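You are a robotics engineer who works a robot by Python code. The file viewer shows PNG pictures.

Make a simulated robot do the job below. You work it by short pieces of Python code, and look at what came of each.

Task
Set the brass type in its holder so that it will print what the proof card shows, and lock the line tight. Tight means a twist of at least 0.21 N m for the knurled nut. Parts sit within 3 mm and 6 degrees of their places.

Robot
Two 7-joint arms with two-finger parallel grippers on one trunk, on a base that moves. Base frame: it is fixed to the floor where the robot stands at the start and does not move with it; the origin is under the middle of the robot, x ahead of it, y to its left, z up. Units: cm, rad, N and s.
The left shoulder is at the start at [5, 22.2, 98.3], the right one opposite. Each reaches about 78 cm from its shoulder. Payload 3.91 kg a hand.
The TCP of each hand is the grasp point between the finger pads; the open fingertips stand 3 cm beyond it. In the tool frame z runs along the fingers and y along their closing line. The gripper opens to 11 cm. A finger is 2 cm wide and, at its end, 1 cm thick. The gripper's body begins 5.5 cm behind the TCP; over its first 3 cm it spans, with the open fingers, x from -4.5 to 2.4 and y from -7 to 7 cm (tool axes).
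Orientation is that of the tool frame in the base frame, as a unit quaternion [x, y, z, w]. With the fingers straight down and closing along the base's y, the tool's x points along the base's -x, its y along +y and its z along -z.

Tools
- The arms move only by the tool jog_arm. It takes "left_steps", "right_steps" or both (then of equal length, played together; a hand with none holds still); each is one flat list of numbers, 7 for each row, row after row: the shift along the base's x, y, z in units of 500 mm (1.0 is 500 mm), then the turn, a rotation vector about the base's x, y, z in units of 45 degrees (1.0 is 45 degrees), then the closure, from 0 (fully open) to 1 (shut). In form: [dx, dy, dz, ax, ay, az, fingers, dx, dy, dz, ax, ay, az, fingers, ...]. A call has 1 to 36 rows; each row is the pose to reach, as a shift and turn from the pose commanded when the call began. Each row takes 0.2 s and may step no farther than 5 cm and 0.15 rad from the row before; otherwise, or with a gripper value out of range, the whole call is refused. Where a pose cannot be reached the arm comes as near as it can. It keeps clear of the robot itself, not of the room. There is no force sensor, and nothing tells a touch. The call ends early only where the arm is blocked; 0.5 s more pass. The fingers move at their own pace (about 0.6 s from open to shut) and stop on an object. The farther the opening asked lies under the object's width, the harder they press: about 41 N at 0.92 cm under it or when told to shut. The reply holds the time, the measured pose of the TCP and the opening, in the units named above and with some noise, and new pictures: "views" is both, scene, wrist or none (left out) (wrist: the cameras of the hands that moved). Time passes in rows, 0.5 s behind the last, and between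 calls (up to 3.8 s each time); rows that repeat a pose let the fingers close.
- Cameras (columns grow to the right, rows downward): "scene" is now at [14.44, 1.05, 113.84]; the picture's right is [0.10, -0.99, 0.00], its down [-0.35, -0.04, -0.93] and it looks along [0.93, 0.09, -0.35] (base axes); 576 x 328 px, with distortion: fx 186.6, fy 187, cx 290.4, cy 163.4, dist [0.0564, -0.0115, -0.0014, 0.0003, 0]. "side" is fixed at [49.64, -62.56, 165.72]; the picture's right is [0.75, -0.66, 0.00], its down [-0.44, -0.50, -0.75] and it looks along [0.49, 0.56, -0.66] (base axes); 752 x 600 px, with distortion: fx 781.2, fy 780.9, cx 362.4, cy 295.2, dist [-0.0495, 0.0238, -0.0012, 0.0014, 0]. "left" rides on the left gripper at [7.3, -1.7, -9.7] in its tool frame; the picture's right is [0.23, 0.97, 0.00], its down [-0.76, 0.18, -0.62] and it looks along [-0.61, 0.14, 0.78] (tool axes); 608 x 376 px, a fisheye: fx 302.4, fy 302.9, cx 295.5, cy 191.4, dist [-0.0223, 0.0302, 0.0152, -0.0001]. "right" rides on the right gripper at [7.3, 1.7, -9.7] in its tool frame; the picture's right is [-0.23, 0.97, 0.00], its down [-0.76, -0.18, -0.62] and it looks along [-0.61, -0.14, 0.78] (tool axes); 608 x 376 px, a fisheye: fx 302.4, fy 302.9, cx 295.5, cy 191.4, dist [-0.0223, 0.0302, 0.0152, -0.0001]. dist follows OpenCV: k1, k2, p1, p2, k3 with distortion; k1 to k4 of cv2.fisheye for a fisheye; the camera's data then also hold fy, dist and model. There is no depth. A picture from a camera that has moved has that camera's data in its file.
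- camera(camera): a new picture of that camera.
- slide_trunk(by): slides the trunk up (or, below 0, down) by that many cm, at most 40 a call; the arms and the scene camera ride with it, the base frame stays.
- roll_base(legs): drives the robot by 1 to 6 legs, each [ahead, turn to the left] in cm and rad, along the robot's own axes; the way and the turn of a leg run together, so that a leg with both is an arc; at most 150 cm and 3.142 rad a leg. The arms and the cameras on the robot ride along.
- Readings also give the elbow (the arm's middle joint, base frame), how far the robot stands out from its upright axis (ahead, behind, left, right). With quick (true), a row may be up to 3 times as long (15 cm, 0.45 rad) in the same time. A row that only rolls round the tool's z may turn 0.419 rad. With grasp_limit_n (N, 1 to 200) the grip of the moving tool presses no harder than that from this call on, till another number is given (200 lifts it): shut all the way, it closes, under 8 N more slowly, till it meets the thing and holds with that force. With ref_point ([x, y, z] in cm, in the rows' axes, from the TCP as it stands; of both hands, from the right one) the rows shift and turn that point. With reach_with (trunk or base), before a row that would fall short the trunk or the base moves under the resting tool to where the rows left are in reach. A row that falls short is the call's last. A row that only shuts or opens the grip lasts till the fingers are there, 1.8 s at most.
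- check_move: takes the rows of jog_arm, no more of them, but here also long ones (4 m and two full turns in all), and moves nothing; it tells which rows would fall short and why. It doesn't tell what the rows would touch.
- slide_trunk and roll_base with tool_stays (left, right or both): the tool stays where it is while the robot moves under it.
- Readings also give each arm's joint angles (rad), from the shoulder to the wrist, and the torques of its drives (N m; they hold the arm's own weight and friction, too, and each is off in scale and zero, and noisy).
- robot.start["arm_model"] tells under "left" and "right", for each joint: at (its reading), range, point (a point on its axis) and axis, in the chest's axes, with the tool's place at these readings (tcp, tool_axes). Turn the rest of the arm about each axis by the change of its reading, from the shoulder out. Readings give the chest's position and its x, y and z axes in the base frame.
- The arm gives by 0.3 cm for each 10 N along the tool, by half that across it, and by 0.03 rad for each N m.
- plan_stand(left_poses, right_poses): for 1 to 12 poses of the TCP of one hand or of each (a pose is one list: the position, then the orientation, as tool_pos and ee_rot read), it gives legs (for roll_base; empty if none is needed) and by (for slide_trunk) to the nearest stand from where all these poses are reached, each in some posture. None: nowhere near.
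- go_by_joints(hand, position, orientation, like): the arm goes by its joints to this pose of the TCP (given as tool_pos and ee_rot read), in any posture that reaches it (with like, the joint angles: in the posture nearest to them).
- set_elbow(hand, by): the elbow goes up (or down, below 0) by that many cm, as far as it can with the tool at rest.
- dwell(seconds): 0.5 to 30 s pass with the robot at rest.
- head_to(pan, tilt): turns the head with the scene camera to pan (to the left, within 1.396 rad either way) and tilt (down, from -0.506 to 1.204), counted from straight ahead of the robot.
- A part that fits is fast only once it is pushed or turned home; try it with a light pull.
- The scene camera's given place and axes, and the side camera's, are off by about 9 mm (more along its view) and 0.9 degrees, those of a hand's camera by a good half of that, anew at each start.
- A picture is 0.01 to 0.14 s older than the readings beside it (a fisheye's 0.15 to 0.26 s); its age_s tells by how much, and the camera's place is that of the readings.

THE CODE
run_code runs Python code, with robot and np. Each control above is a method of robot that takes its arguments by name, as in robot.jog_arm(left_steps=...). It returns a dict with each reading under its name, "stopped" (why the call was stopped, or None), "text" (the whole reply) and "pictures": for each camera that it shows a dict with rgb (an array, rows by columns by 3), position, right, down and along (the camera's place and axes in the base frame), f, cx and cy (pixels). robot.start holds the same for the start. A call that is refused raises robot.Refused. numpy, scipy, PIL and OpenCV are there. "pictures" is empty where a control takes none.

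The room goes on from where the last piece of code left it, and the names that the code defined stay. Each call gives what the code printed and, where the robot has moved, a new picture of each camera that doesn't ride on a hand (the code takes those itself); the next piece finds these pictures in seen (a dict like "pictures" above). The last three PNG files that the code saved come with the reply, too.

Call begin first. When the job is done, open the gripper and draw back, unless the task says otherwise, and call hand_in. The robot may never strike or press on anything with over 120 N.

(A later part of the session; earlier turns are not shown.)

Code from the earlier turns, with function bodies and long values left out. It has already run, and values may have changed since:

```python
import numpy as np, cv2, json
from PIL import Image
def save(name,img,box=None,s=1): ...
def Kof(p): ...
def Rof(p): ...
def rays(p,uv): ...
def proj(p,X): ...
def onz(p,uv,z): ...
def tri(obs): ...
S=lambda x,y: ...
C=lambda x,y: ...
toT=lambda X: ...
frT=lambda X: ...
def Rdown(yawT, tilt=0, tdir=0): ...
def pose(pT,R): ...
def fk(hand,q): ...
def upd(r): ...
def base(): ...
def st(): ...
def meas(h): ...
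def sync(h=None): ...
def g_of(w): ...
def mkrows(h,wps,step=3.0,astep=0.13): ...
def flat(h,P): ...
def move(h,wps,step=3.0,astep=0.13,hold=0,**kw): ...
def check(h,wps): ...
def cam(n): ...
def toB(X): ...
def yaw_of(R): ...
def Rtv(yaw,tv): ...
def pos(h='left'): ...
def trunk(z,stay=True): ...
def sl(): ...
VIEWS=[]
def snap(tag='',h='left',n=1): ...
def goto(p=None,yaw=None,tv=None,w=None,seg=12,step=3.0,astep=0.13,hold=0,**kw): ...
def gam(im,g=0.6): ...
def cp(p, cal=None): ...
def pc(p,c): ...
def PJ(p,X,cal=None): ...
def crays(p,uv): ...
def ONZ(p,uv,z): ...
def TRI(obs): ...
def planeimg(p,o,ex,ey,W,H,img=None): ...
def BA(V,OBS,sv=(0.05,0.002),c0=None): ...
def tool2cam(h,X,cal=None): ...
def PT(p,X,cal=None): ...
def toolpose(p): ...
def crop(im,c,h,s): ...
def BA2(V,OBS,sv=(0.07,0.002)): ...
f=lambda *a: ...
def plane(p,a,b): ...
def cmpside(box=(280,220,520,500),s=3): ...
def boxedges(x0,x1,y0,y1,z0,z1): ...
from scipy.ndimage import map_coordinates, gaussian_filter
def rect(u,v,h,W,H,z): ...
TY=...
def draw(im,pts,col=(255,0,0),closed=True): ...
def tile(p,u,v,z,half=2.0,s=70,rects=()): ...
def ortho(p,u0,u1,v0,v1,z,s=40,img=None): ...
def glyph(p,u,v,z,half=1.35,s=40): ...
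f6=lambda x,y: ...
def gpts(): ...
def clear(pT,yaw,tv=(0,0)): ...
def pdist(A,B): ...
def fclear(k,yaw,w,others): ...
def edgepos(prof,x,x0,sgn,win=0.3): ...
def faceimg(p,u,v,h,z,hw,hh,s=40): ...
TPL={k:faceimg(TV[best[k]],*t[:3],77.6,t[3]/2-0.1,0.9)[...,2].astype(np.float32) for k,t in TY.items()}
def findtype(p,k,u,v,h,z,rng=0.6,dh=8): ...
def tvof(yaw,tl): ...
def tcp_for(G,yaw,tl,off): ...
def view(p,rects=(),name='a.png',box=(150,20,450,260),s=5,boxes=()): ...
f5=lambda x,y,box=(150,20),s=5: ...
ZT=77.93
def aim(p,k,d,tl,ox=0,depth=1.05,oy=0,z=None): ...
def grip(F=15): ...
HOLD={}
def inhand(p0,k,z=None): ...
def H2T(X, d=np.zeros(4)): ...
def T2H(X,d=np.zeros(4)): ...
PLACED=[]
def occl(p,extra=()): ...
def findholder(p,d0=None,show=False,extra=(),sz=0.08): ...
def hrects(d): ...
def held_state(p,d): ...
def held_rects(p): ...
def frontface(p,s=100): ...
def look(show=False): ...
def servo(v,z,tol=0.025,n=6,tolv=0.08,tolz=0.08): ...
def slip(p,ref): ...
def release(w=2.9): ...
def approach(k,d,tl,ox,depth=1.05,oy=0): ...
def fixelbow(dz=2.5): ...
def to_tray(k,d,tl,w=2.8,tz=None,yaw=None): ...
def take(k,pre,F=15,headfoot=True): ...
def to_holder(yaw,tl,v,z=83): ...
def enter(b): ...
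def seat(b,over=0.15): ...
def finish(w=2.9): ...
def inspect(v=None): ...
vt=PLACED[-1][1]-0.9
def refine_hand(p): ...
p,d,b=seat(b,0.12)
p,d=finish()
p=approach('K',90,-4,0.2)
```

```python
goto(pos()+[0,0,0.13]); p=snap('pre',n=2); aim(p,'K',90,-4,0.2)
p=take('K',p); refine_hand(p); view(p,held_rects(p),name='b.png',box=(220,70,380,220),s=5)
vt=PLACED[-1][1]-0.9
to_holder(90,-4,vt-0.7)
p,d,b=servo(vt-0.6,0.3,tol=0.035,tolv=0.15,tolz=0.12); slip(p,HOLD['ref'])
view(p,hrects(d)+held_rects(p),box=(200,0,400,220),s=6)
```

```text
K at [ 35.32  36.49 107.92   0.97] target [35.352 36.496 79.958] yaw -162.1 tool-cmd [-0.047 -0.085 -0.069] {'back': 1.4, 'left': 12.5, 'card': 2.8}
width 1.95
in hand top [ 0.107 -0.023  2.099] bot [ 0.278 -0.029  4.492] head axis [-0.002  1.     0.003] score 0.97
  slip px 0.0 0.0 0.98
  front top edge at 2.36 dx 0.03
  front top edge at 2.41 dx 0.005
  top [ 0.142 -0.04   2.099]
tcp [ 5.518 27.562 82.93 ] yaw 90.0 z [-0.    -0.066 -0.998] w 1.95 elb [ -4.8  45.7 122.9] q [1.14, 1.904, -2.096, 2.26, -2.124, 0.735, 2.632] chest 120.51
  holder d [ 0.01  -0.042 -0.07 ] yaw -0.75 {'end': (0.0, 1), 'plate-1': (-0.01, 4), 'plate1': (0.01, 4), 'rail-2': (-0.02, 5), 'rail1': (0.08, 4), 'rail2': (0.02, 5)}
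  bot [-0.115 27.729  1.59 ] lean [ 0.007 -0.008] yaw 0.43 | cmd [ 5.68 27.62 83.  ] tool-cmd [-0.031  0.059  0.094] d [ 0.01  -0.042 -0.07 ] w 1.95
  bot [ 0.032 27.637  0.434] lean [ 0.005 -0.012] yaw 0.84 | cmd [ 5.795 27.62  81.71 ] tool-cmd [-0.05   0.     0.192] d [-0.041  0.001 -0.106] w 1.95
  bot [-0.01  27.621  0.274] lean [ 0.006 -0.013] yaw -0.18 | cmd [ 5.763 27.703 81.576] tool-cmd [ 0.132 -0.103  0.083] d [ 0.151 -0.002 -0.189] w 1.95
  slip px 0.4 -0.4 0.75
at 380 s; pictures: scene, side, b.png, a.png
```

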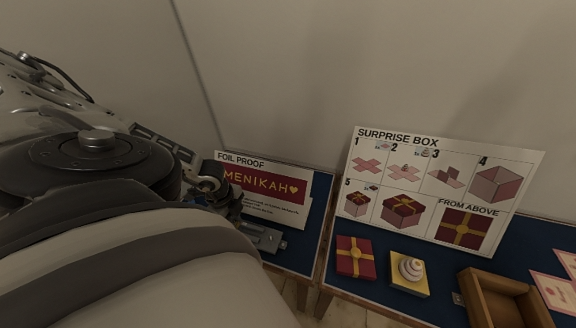

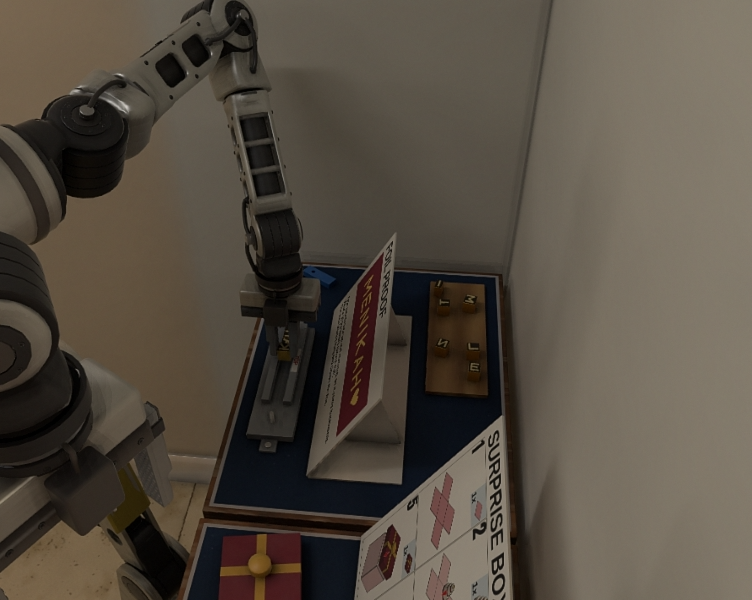

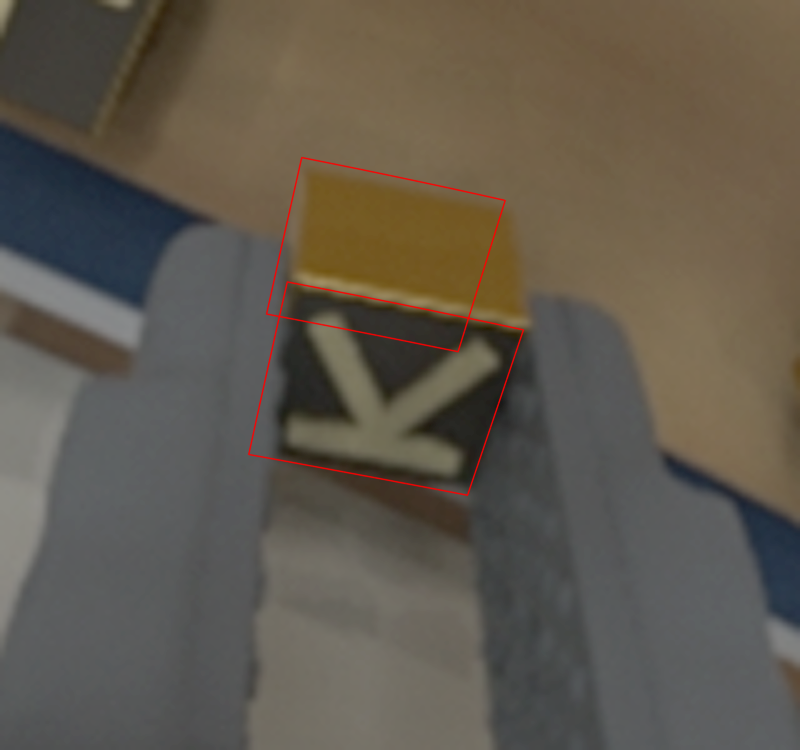

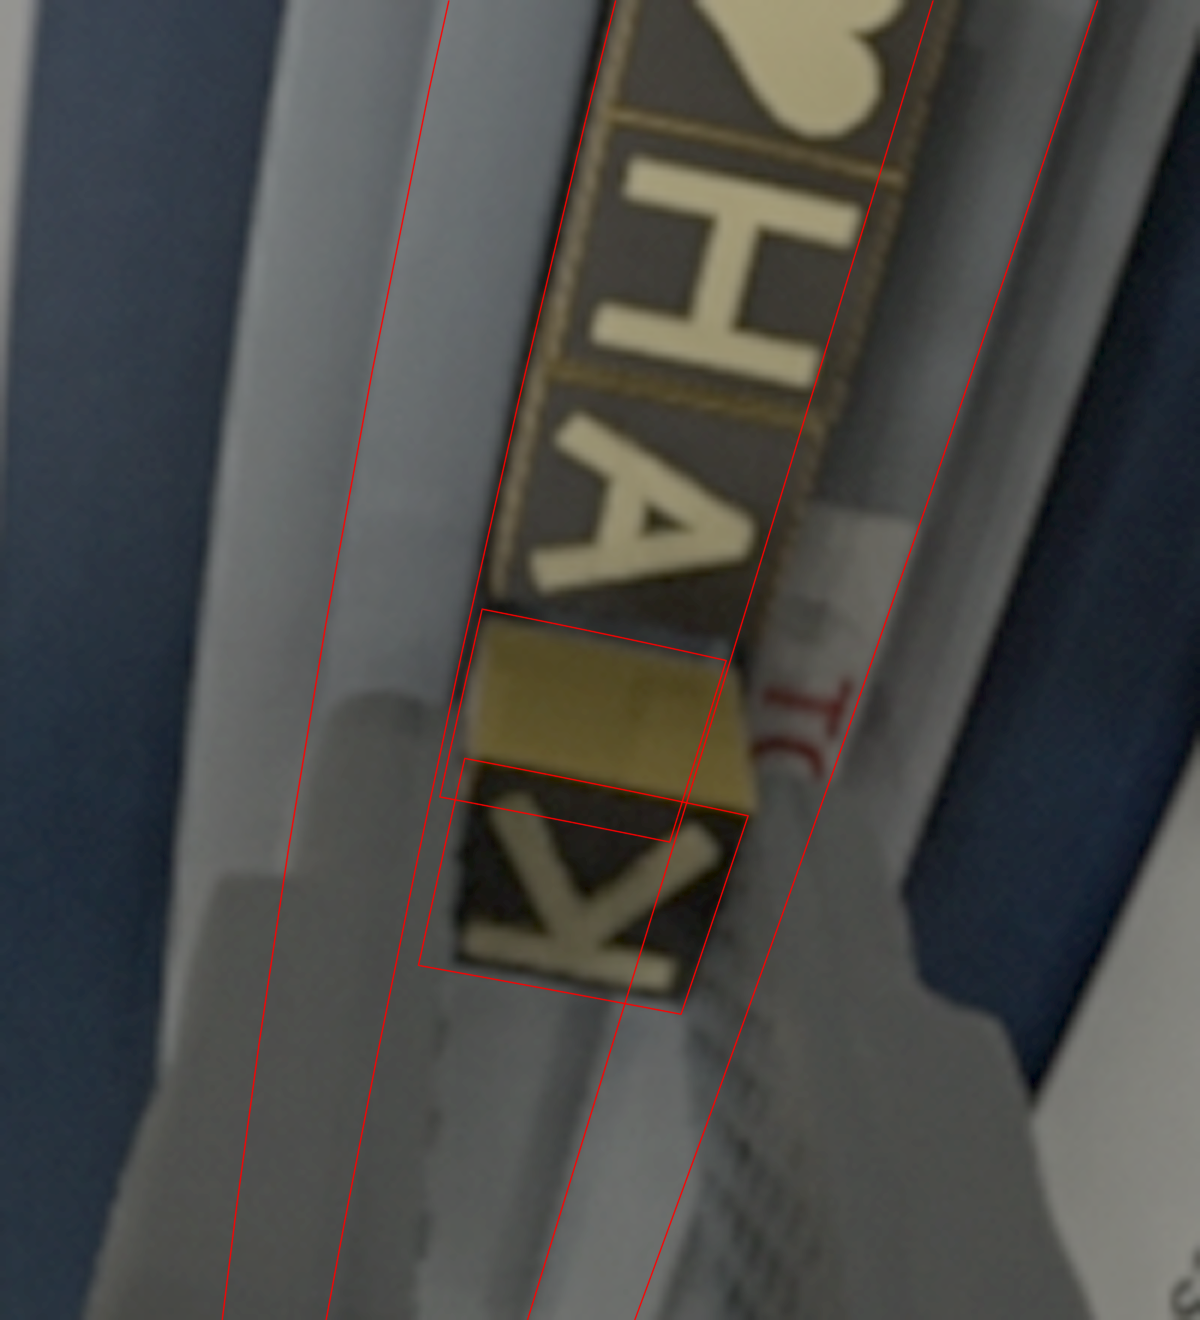

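```python
HOLD['ref']=p
p,d,b,ok=enter(b); print(ok)
if ok:
    p,d,b=seat(b,0.12); view(p,hrects(d)+held_rects(p),name='b.png',box=(220,50,380,210),s=6)
    p,d=finish()
else: view(p,hrects(d)+held_rects(p),box=(200,0,400,220),s=6)
```

```text
bot [ 0.021 27.654 -0.357] lean [ 0.005 -0.008] yaw -0.10 | cmd [ 5.768 27.703 80.951] tool-cmd [ 0.065 -0.059  0.175] d [ 0.058 -0.001 -0.089] w 1.95
  slip px 0.0 0.0 0.99
[0.72, 3.72, 4.05, 1.53, 0.02, -0.11, -0.03]
True
  bot [ 0.005 27.684 -0.801] lean [ 0.   -0.01] yaw -0.03 | cmd [ 5.758 27.703 80.489] tool-cmd [ 0.009 -0.032  0.155] d [ 0.015 -0.    -0.128] w 1.95
  bot [ 0.017 28.291 -0.797] lean [ 0.004 -0.001] yaw -0.18 | cmd [ 5.753 28.459 80.489] tool-cmd [ 0.041 -0.163  0.152] d [ 0.016 -0.    -0.135] w 1.95
  slip px 0.0 0.0 0.98
[-0.03, 4.64, 3.79, 0.24, -0.19, 0.37, -0.08]
  bot [ 0.006 28.205 -1.031] lean [ 0.004 -0.009] yaw -0.17 | cmd [ 5.753 28.409 80.286] tool-cmd [-0.022 -0.214  0.098] d [-0.036  0.001 -0.157] w 1.95
  slip px 0.0 0.0 0.97
[0.52, 3.68, 4.3, 1.2, -0.04, 0.01, -0.04]
  slip px -0.6 0.4 0.89
  holder d [-0.103  0.037 -0.108] yaw -0.10 {'labR': (-0.0, 1), 'plate-1': (-0.01, 8), 'plate1': (0.01, 7), 'rail-1': (-0.06, 3), 'rail-2': (-0.0, 10), 'rail1': (0.04, 1), 'rail2': (-0.02, 5)}
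heart [ 0.001 33.682] exp 33.75 yaw 4.4 score 0.96
H [ 0.009 31.903] exp 31.95 yaw -0.8 score 0.96
A [-0.019 30.152] exp 30.12 yaw 1.1 score 0.97
K [ 0.03  28.298] exp 28.32 yaw -0.4 score 0.98
at 401 s; pictures: scene, side, b.png, a.png
```

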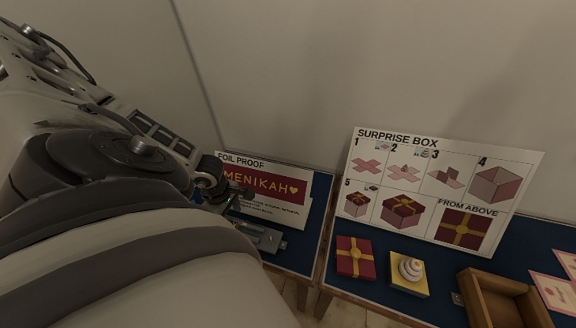

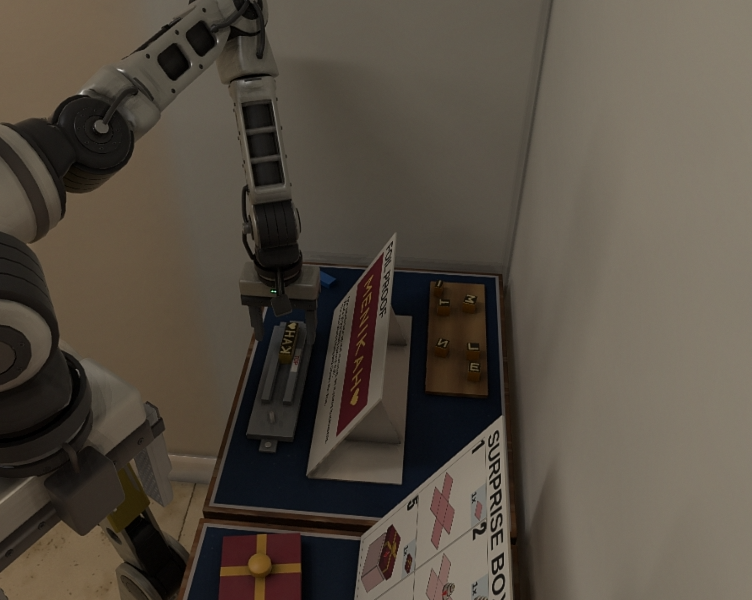

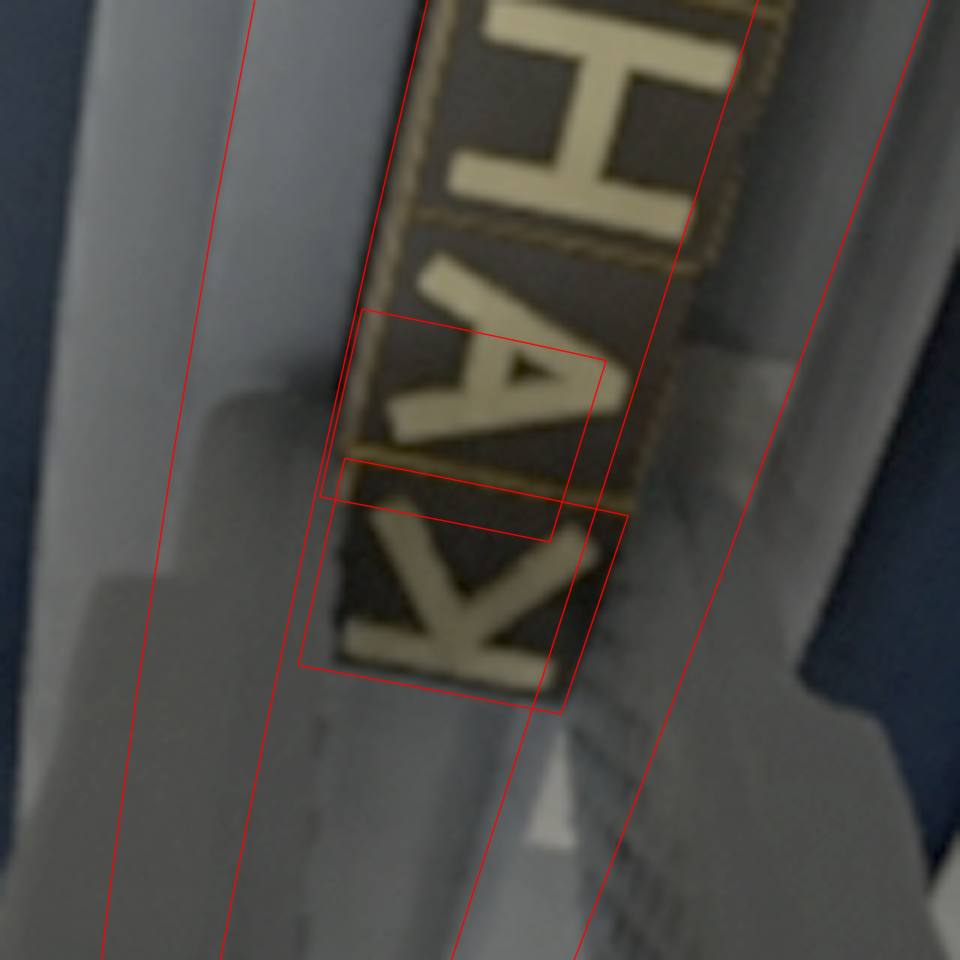

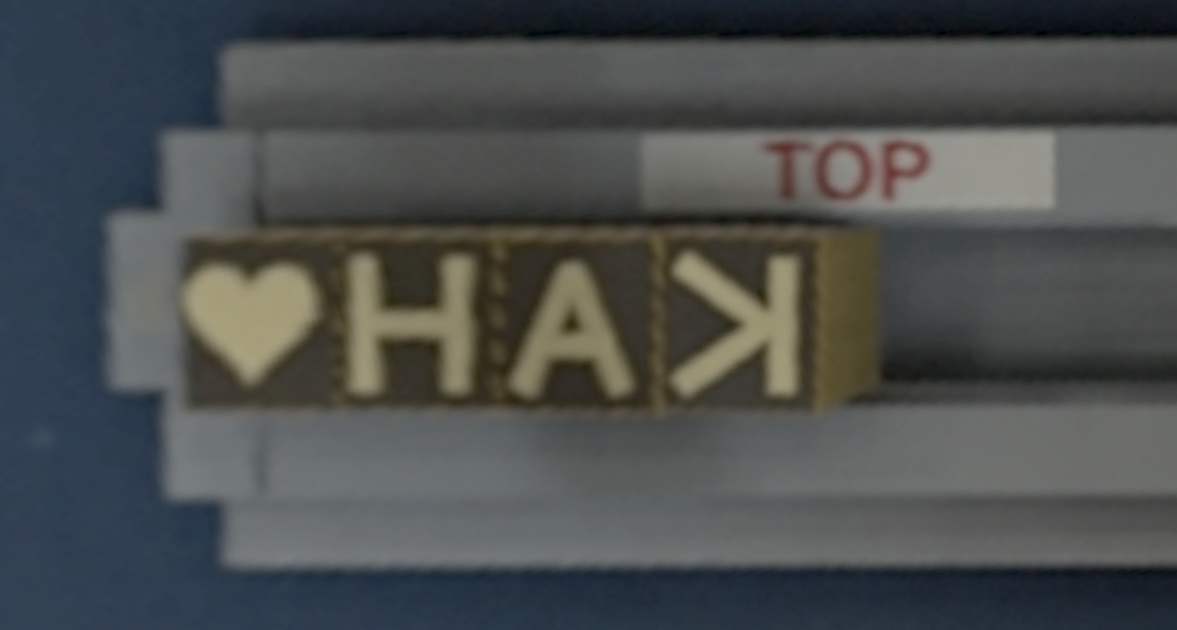

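```python
PLACED[-1]=('K',27.42)
TY['I'][:3]=[29.14,47.3,79-180]; TPL['I']=TPL['I'][::-1,::-1].copy()
to_tray('I',-90,0,w=2.8,tz=112,yaw=169); p=approach('I',-90,0,-0.55)
```

```text
[29.14 47.3  79.88] {'back': 6.7, 'left': 1.7, 'card': 8.2}
tcp [ 29.344  46.249 101.7  ] yaw 169.0 z [-0.001 -0.003 -1.   ] w 2.78 elb [  6.2  35.6 134. ] q [-0.37, 2.157, -0.763, 1.155, -0.374, 1.023, 2.545] chest 120.42
I at [ 29.78  47.79 -95.81   0.31] target [29.236 47.841 79.88 ] yaw 174.2 tool-cmd [ 0.05   0.101 -0.107] {'back': 6.6, 'left': 1.2, 'card': 8.8}
I at [ 29.56  47.6  -87.12   0.27] target [29.012 47.571 79.88 ] yaw 182.9 tool-cmd [-0.084 -0.022 -0.156] {'back': 6.8, 'left': 1.6, 'card': 4.7}
I at [ 29.52  47.12 -92.52   0.34] target [28.97  47.144 79.88 ] yaw 177.5 tool-cmd [-0.008 -0.138 -0.066] {'back': 6.9, 'left': 2.1, 'card': 4.1}
tcp [29.056 47.555 79.88 ] yaw -177.0 z [-0.002 -0.005 -1.   ] w 2.78 elb [  8.8  37.2 116.4] q [-0.852, 1.915, -0.387, 0.998, -0.393, 0.848, 2.751] chest 111.9
miss in tool axes [ 0.108 -0.3    0.044]
at 429 s; pictures: scene, side, a.png
```

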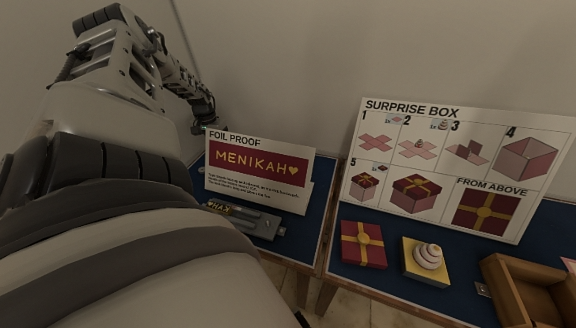

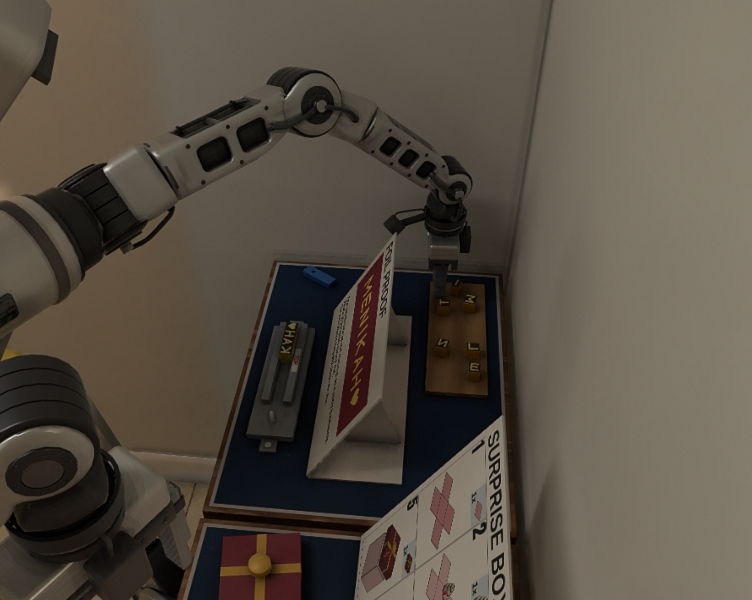

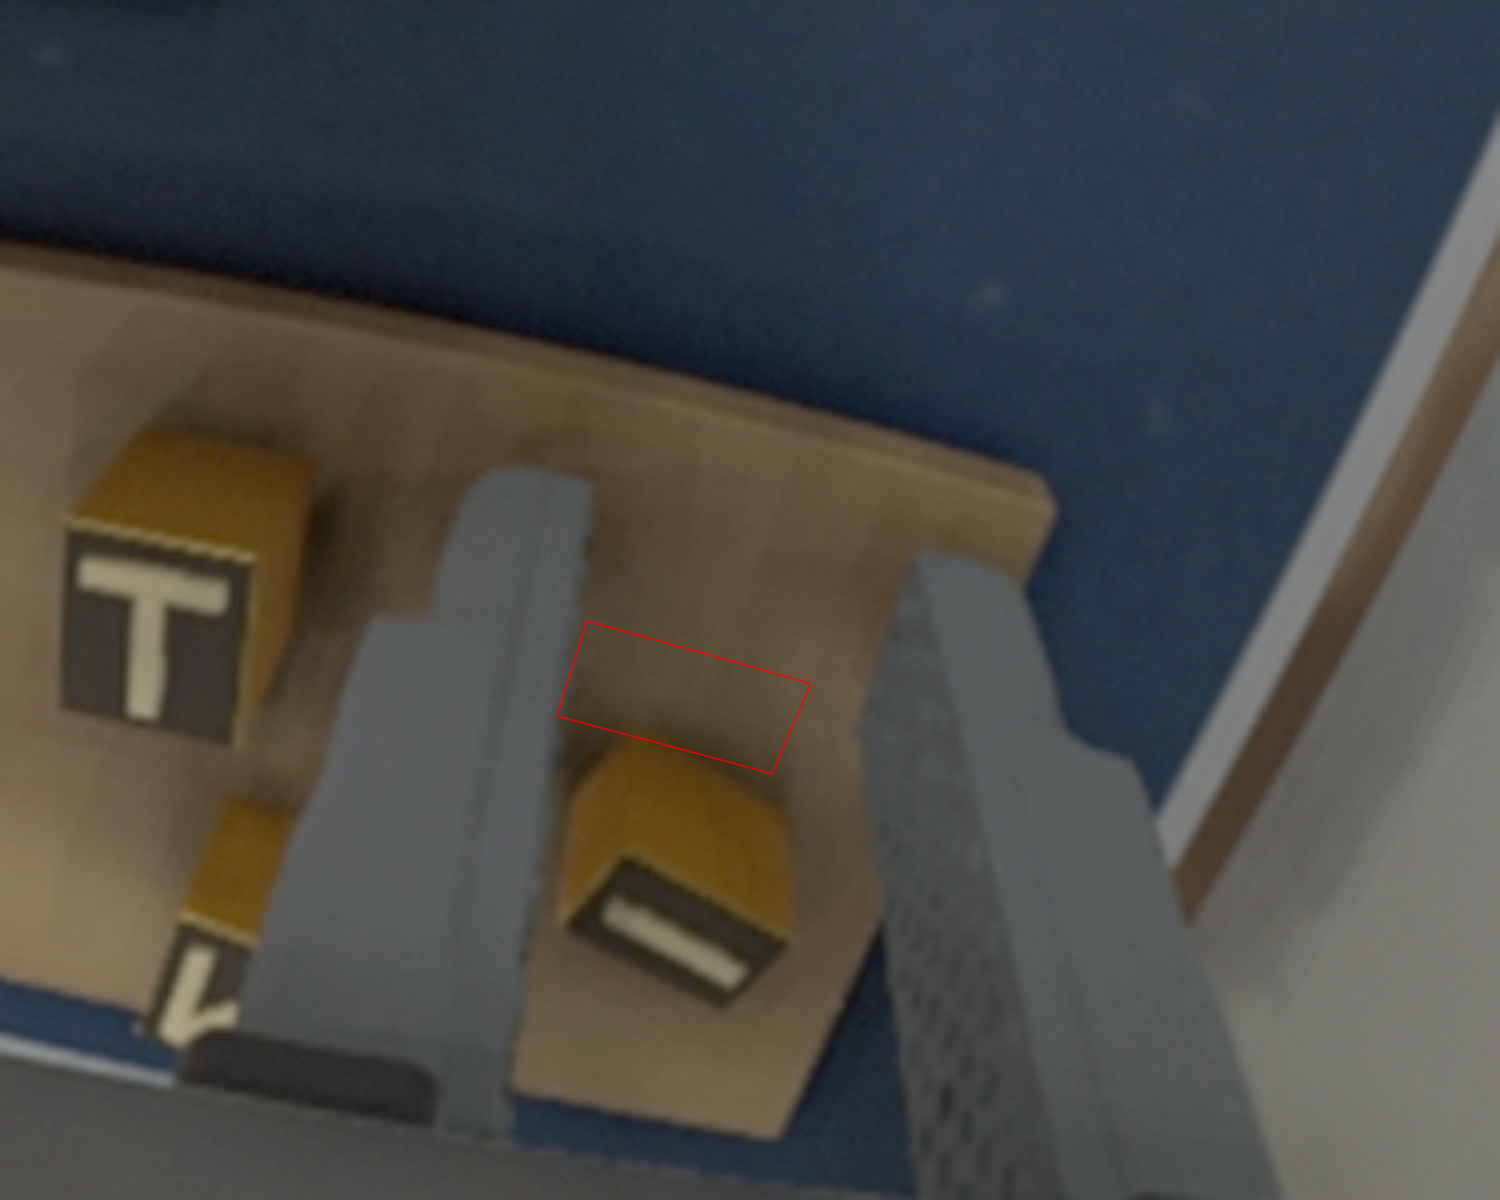

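```python
for q in VIEWS[-3:]: print(q['tag'],toolpose(q)[1],toT(q['cmd'][0]),q['q'],q['w'])
im=np.hstack([view(q,[rect(29.14,47.3,79,1,2,ZT)],name=None,box=(150,20,450,280),s=3) for q in VIEWS[-3:-1]]); Image.fromarray(im).save('b.png')
cmpside((400,240,520,410),4.5)
```

```text
hover [29.19  47.401 82.173] [29.14 47.3  82.28] [-0.688, 1.937, -0.501, 1.049, -0.445, 0.871, 2.548] 2.78
hover [29.117 47.748 81.399] [29.201 47.77  81.555] [-0.749, 1.923, -0.457, 1.016, -0.428, 0.871, 2.618] 2.78
pre [29.063 47.448 79.923] [29.071 47.587 79.989] [-0.852, 1.915, -0.387, 0.998, -0.393, 0.848, 2.751] 2.78
at 429 s; pictures: b.png, a.png
```

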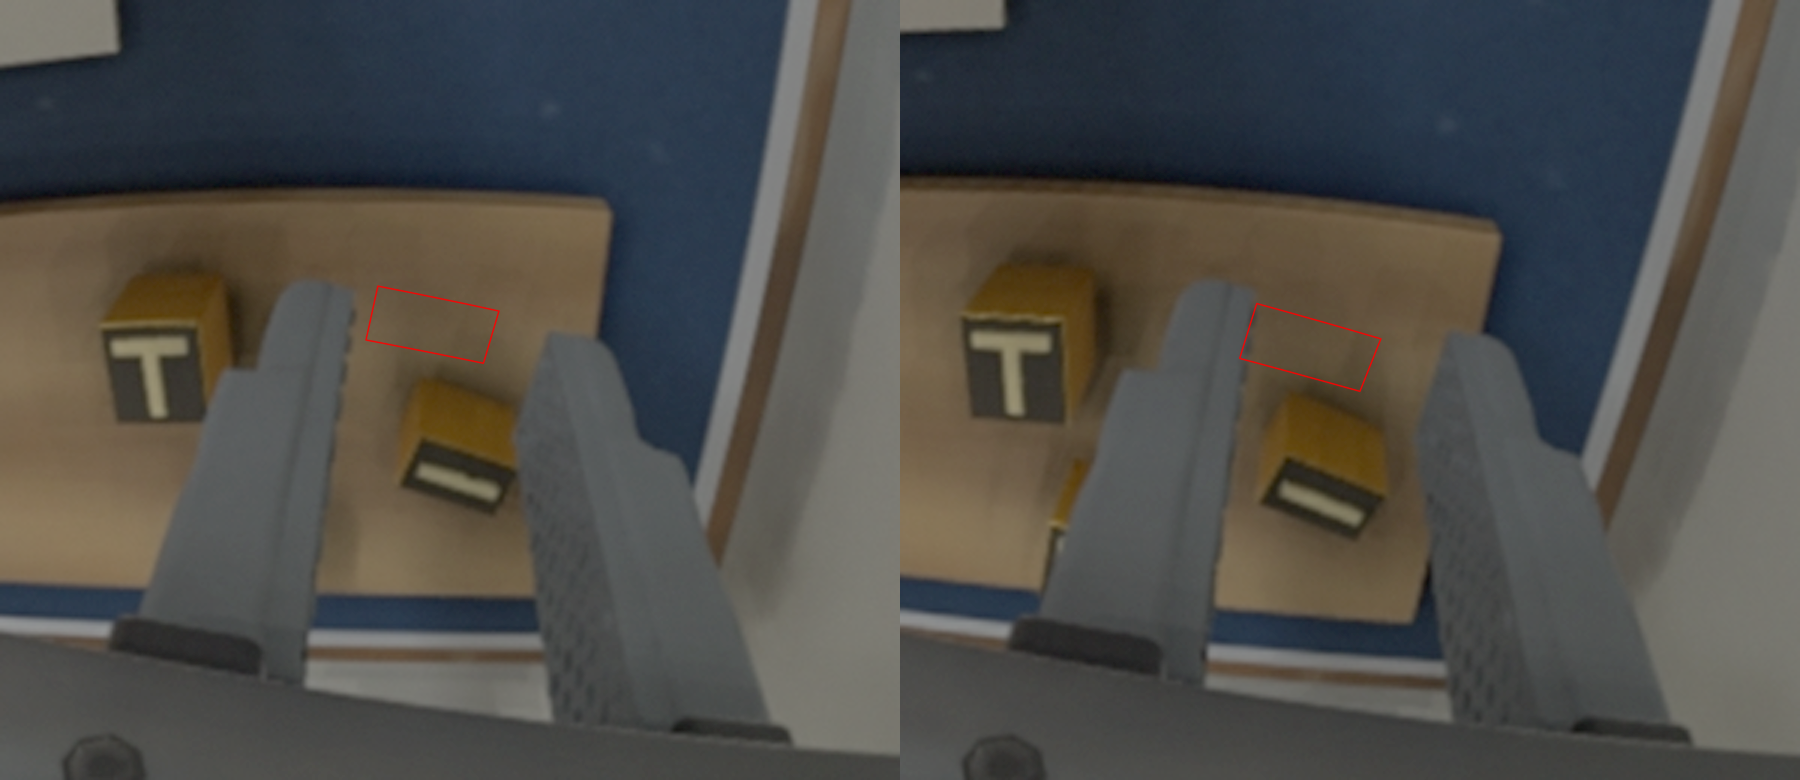

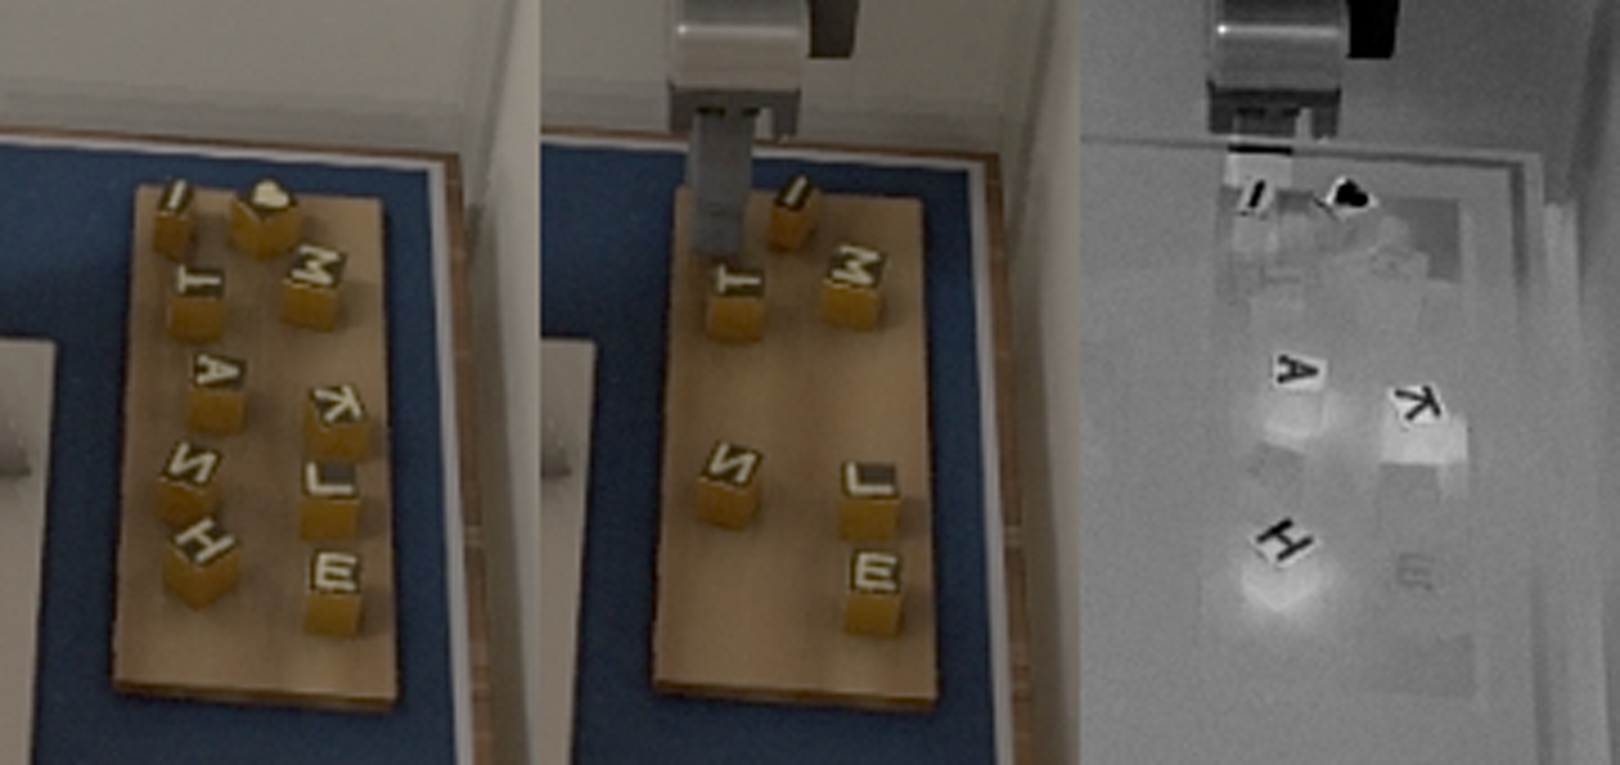

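```python
q=VIEWS[-2]; r_=findtype(q,'I',32.0,47.8,-118,ZT,rng=1.0,dh=14); print(r_)
q=VIEWS[-1]; r_=findtype(q,'I',*r_[:3],ZT); print(r_); TY['I'][:3]=[float(x) for x in r_[:3]]
_aim=aim
def aim(p,k,d,tl,ox=0,depth=1.05,oy=0,z=None):
    s_=findtype(p,k,*TY[k][:3],ZT if z is None else z)[3]
    if s_<0.75: view(p); raise RuntimeError('type not where expected, score %.2f'%s_)
    return _aim(p,k,d,tl,ox,depth,oy,z)
yw=TY['I'][2]-90+360
for tl in(0,4,8,12):
    T=tcp_for([*TY['I'][:2],ZT-.5],yw,tl,[-0.55,0,2.45]); print(tl,yw,{a:float(b) for a,b in clear(T,yw,tvof(yw,tl)).items()})
print(fclear('I',yw,2.8,['M','T']))
goto([None,None,86],step=1.5); goto([29.3,46.2,91],yaw=169); trunk(122,stay=False); goto([28,40,101.5]); goto([27,34,101.5],yaw=90); goto([15,28,101.5],yaw=20); sl()
fixelbow(); sl(); fixelbow(); sl()
```

```text
(np.float64(32.19429555094411), np.float64(47.78147097743019), -109.19338855094959, np.float64(0.9668757319450378))
(np.float64(32.29824773449406), np.float64(47.727830451768384), -109.25409419490157, np.float64(0.9693207144737244))
0 160.74590580509843 {'back': 4.1, 'left': 0.9, 'card': 9.9}
4 160.74590580509843 {'back': 2.6, 'left': 1.1, 'card': 10.4}
8 160.74590580509843 {'back': 1.3, 'left': 1.3, 'card': 10.9}
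12 160.74590580509843 {'back': -0.1, 'left': 1.5, 'card': 11.4}
(np.float64(1.08), 'M')
tcp [ 14.915  28.136 101.6  ] yaw 19.7 z [ 0.004  0.001 -1.   ] w 2.78 elb [ -3.1  37.4 141.3] q [0.18, 2.33, -0.834, 2.222, -1.133, 0.742, 0.925] chest 121.93
tcp [ 14.893  28.142 101.59 ] yaw 19.9 z [ 0.003 -0.001 -1.   ] w 2.78 elb [ -7.4  46.  125. ] q [1.318, 1.998, -1.452, 2.22, -1.559, 1.417, 1.103] chest 122.08
tcp [ 14.893  28.142 101.59 ] yaw 19.9 z [ 0.003 -0.001 -1.   ] w 2.78 elb [ -7.4  46.  125. ] q [1.318, 1.998, -1.452, 2.22, -1.559, 1.417, 1.103] chest 122.08
at 442 s; pictures: scene, side
```

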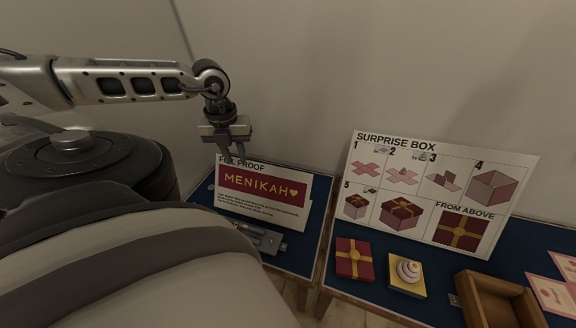

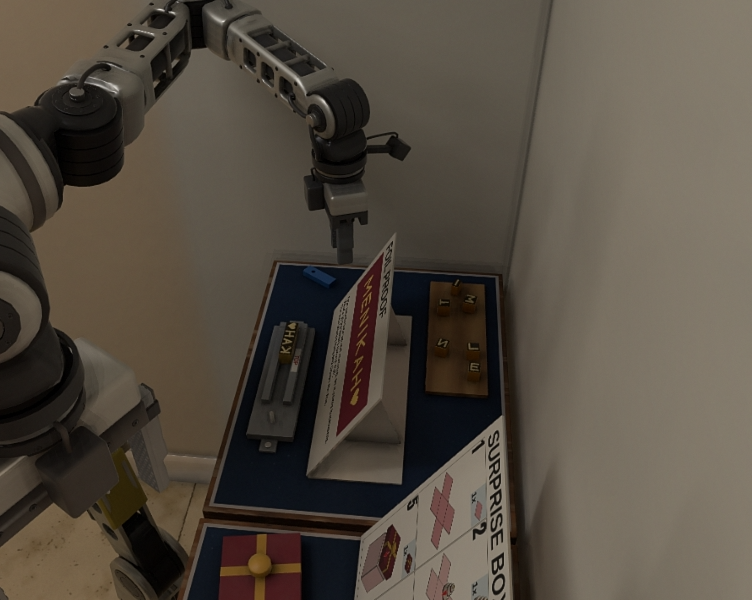

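```python
goto([28,34,101.5],yaw=70); goto([31.5,43,101.5],yaw=125); sl(); goto([31.8,46.6,101.5],yaw=150,tv=tvof(150,4)); sl()
trunk(110,stay=False); goto([31.8,46.6,86],yaw=160.8,tv=tvof(160.8,4),step=2); sl()
T=tcp_for([*TY['I'][:2],ZT-.5],160.8,4,[-0.55,0,2.45]); goto(T+[0,0,2.4],step=1)
p=approach('I',-90,4,-0.55)
```

```text
tcp [ 31.351  43.194 101.45 ] yaw 124.9 z [-0.006  0.    -1.   ] w 2.78 elb [  2.6  42.4 122.1] q [1.213, 1.635, -1.286, 1.159, -1.522, 1.518, 2.234] chest 121.54
tcp [ 31.655  46.517 101.54 ] yaw 150.1 z [-0.066  0.038 -0.997] w 2.78 elb [  4.5  41.7 121.3] q [1.208, 1.557, -1.244, 0.942, -1.597, 1.604, 2.534] chest 121.54
tcp [31.697 46.737 85.87 ] yaw 160.8 z [-0.072  0.025 -0.997] w 2.78 elb [  4.8  40.9 109.4] q [1.122, 1.532, -1.318, 0.902, -1.494, 1.477, 2.7] chest 110.14
I at [  32.17   47.78 -108.99    0.95] target [31.811 47.905 79.982] yaw 161.0 tool-cmd [ 0.017  0.107 -0.237] {'back': 2.8, 'left': 1.1, 'card': 10.3}
I at [  32.12   47.83 -108.05    0.94] target [31.765 47.948 79.982] yaw 161.9 tool-cmd [-0.057  0.188 -0.161] {'back': 2.8, 'left': 1.0, 'card': 10.3}
I at [  32.32   47.81 -108.04    0.92] target [31.963 47.924 79.982] yaw 162.0 tool-cmd [ 0.075  0.106 -0.085] {'back': 2.6, 'left': 1.0, 'card': 10.5}
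tcp [31.668 47.911 79.98 ] yaw 161.9 z [-0.071  0.021 -0.997] w 2.78 elb [  7.   39.7 107.3] q [0.99, 1.436, -1.375, 0.731, -1.368, 1.328, 2.615] chest 110.13
miss in tool axes [-0.08   0.027  0.022]
at 456 s; pictures: scene, side, a.png
```

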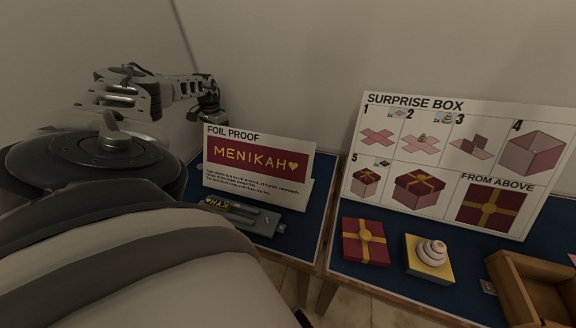

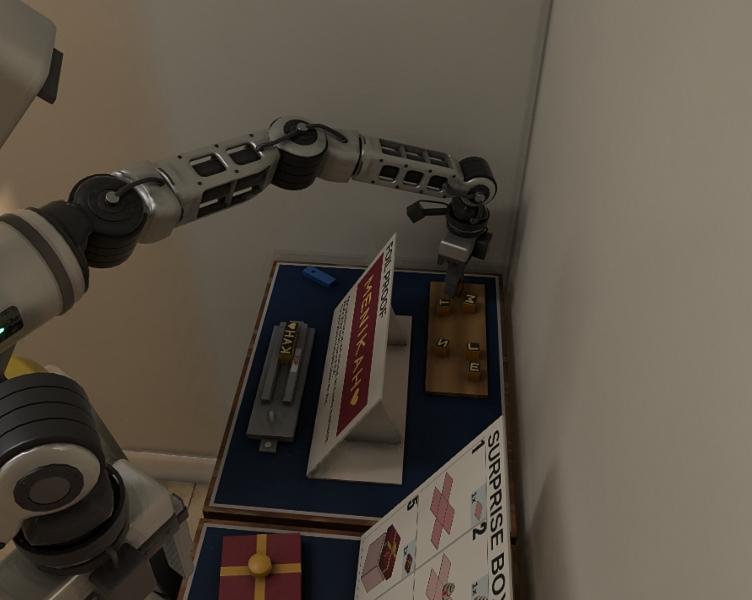

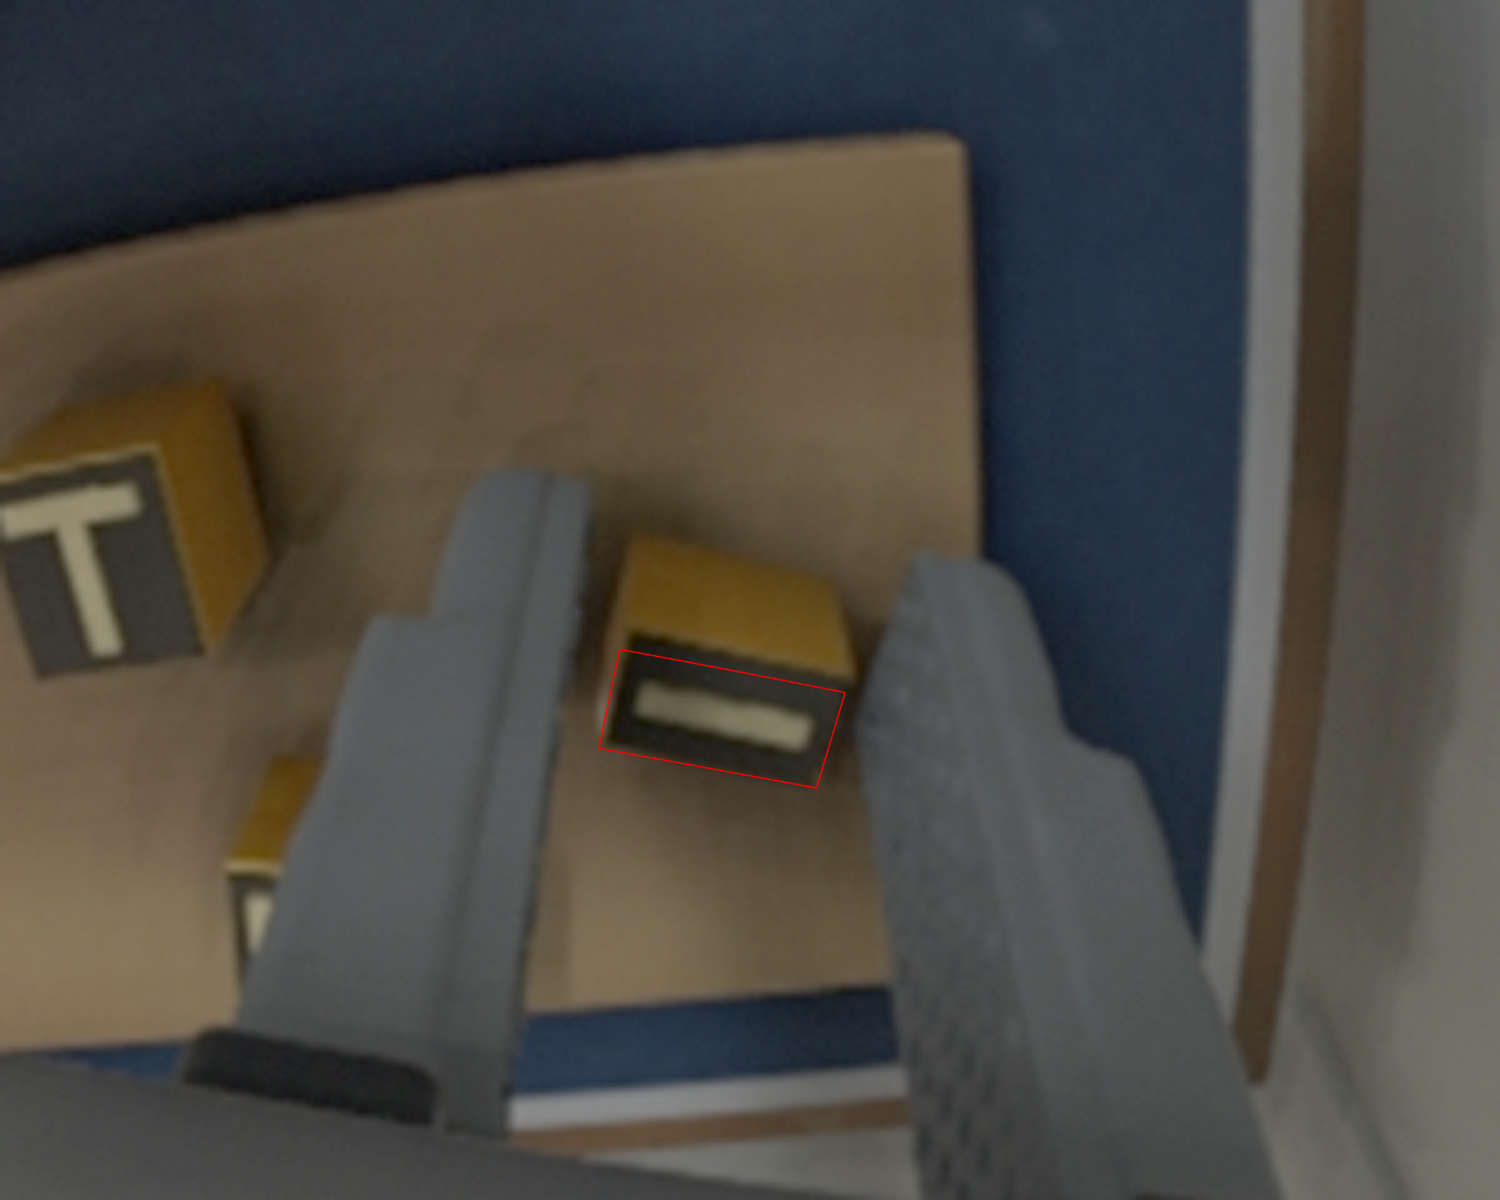

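```python
TY['I'][3]=1.2; TPL['I']=faceimg(p,*TY['I'][:3],ZT,0.5,0.9)[...,2].astype(np.float32)
p=take('I',p); refine_hand(p); view(p,held_rects(p),name='b.png',box=(220,70,380,220),s=5)
goto([31.7,46.6,86],step=1.5); goto(yaw=150,tv=tvof(150,4)); trunk(122,stay=False); goto([31.5,43,101.5],yaw=125,tv=tvof(125,4)); goto([28,34,101.5],yaw=70,tv=tvof(70,4))
goto(yaw=-90,tv=tvof(-90,4)); goto([15,26,101.5]); fixelbow()
vt=PLACED[-1][1]-0.6
goto([8,vt-1.1,91],step=2); goto([5.68,vt-1.1,83],step=1.5); sl()
p,d,b=servo(vt-0.5,0.3,tol=0.035,tolv=0.15,tolz=0.12); slip(p,HOLD['ref'])
view(p,hrects(d)+held_rects(p),box=(200,20,400,240),s=6)
```

```text
width 1.9
in hand top [-0.609  0.034  2.04 ] bot [-0.787  0.041  4.433] head axis [-0.002 -1.     0.003] score 1.0
  slip px -0.2 -0.4 0.86
  front top edge at 2.26 dx 0.08
  front top edge at 2.42 dx -0.0
  top [-0.529 -0.04   2.04 ]
tcp [ 5.66  25.791 83.01 ] yaw -89.8 z [-0.012 -0.068 -0.998] w 1.9 elb [ -2.3  44.9 123.1] q [1.065, 1.82, -2.049, 2.265, -2.18, 0.724, -0.379] chest 121.21
  holder d [-0.    -0.038  0.069] yaw 0.03 {'end': (0.02, 1), 'labR': (-0.02, 1), 'plate-1': (-0.02, 4), 'plate1': (0.01, 5), 'rail-1': (-0.06, 6), 'rail-2': (-0.01, 8), 'rail1': (0.04, 4), 'rail2': (0.01, 4)}
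  bot [-0.173 26.105  1.543] lean [ 0.018 -0.013] yaw 0.10 | cmd [ 5.68 25.72 83.  ] tool-cmd [-0.157 -0.053  0.153] d [-0.    -0.038  0.069] w 1.9
  bot [ 0.092 26.289  0.308] lean [ 0.018 -0.012] yaw 0.19 | cmd [ 5.852 25.936 81.757] tool-cmd [-0.091 -0.046  0.04 ] d [-0.022 -0.    -0.052] w 1.9
  bot [-0.001 26.341  0.305] lean [ 0.019 -0.012] yaw 0.19 | cmd [ 5.76  25.935 81.757] tool-cmd [-0.094  0.006  0.081] d [-0.026 -0.    -0.009] w 1.9
  slip px 0.2 0.8 0.84
at 485 s; pictures: scene, side, b.png, a.png
```

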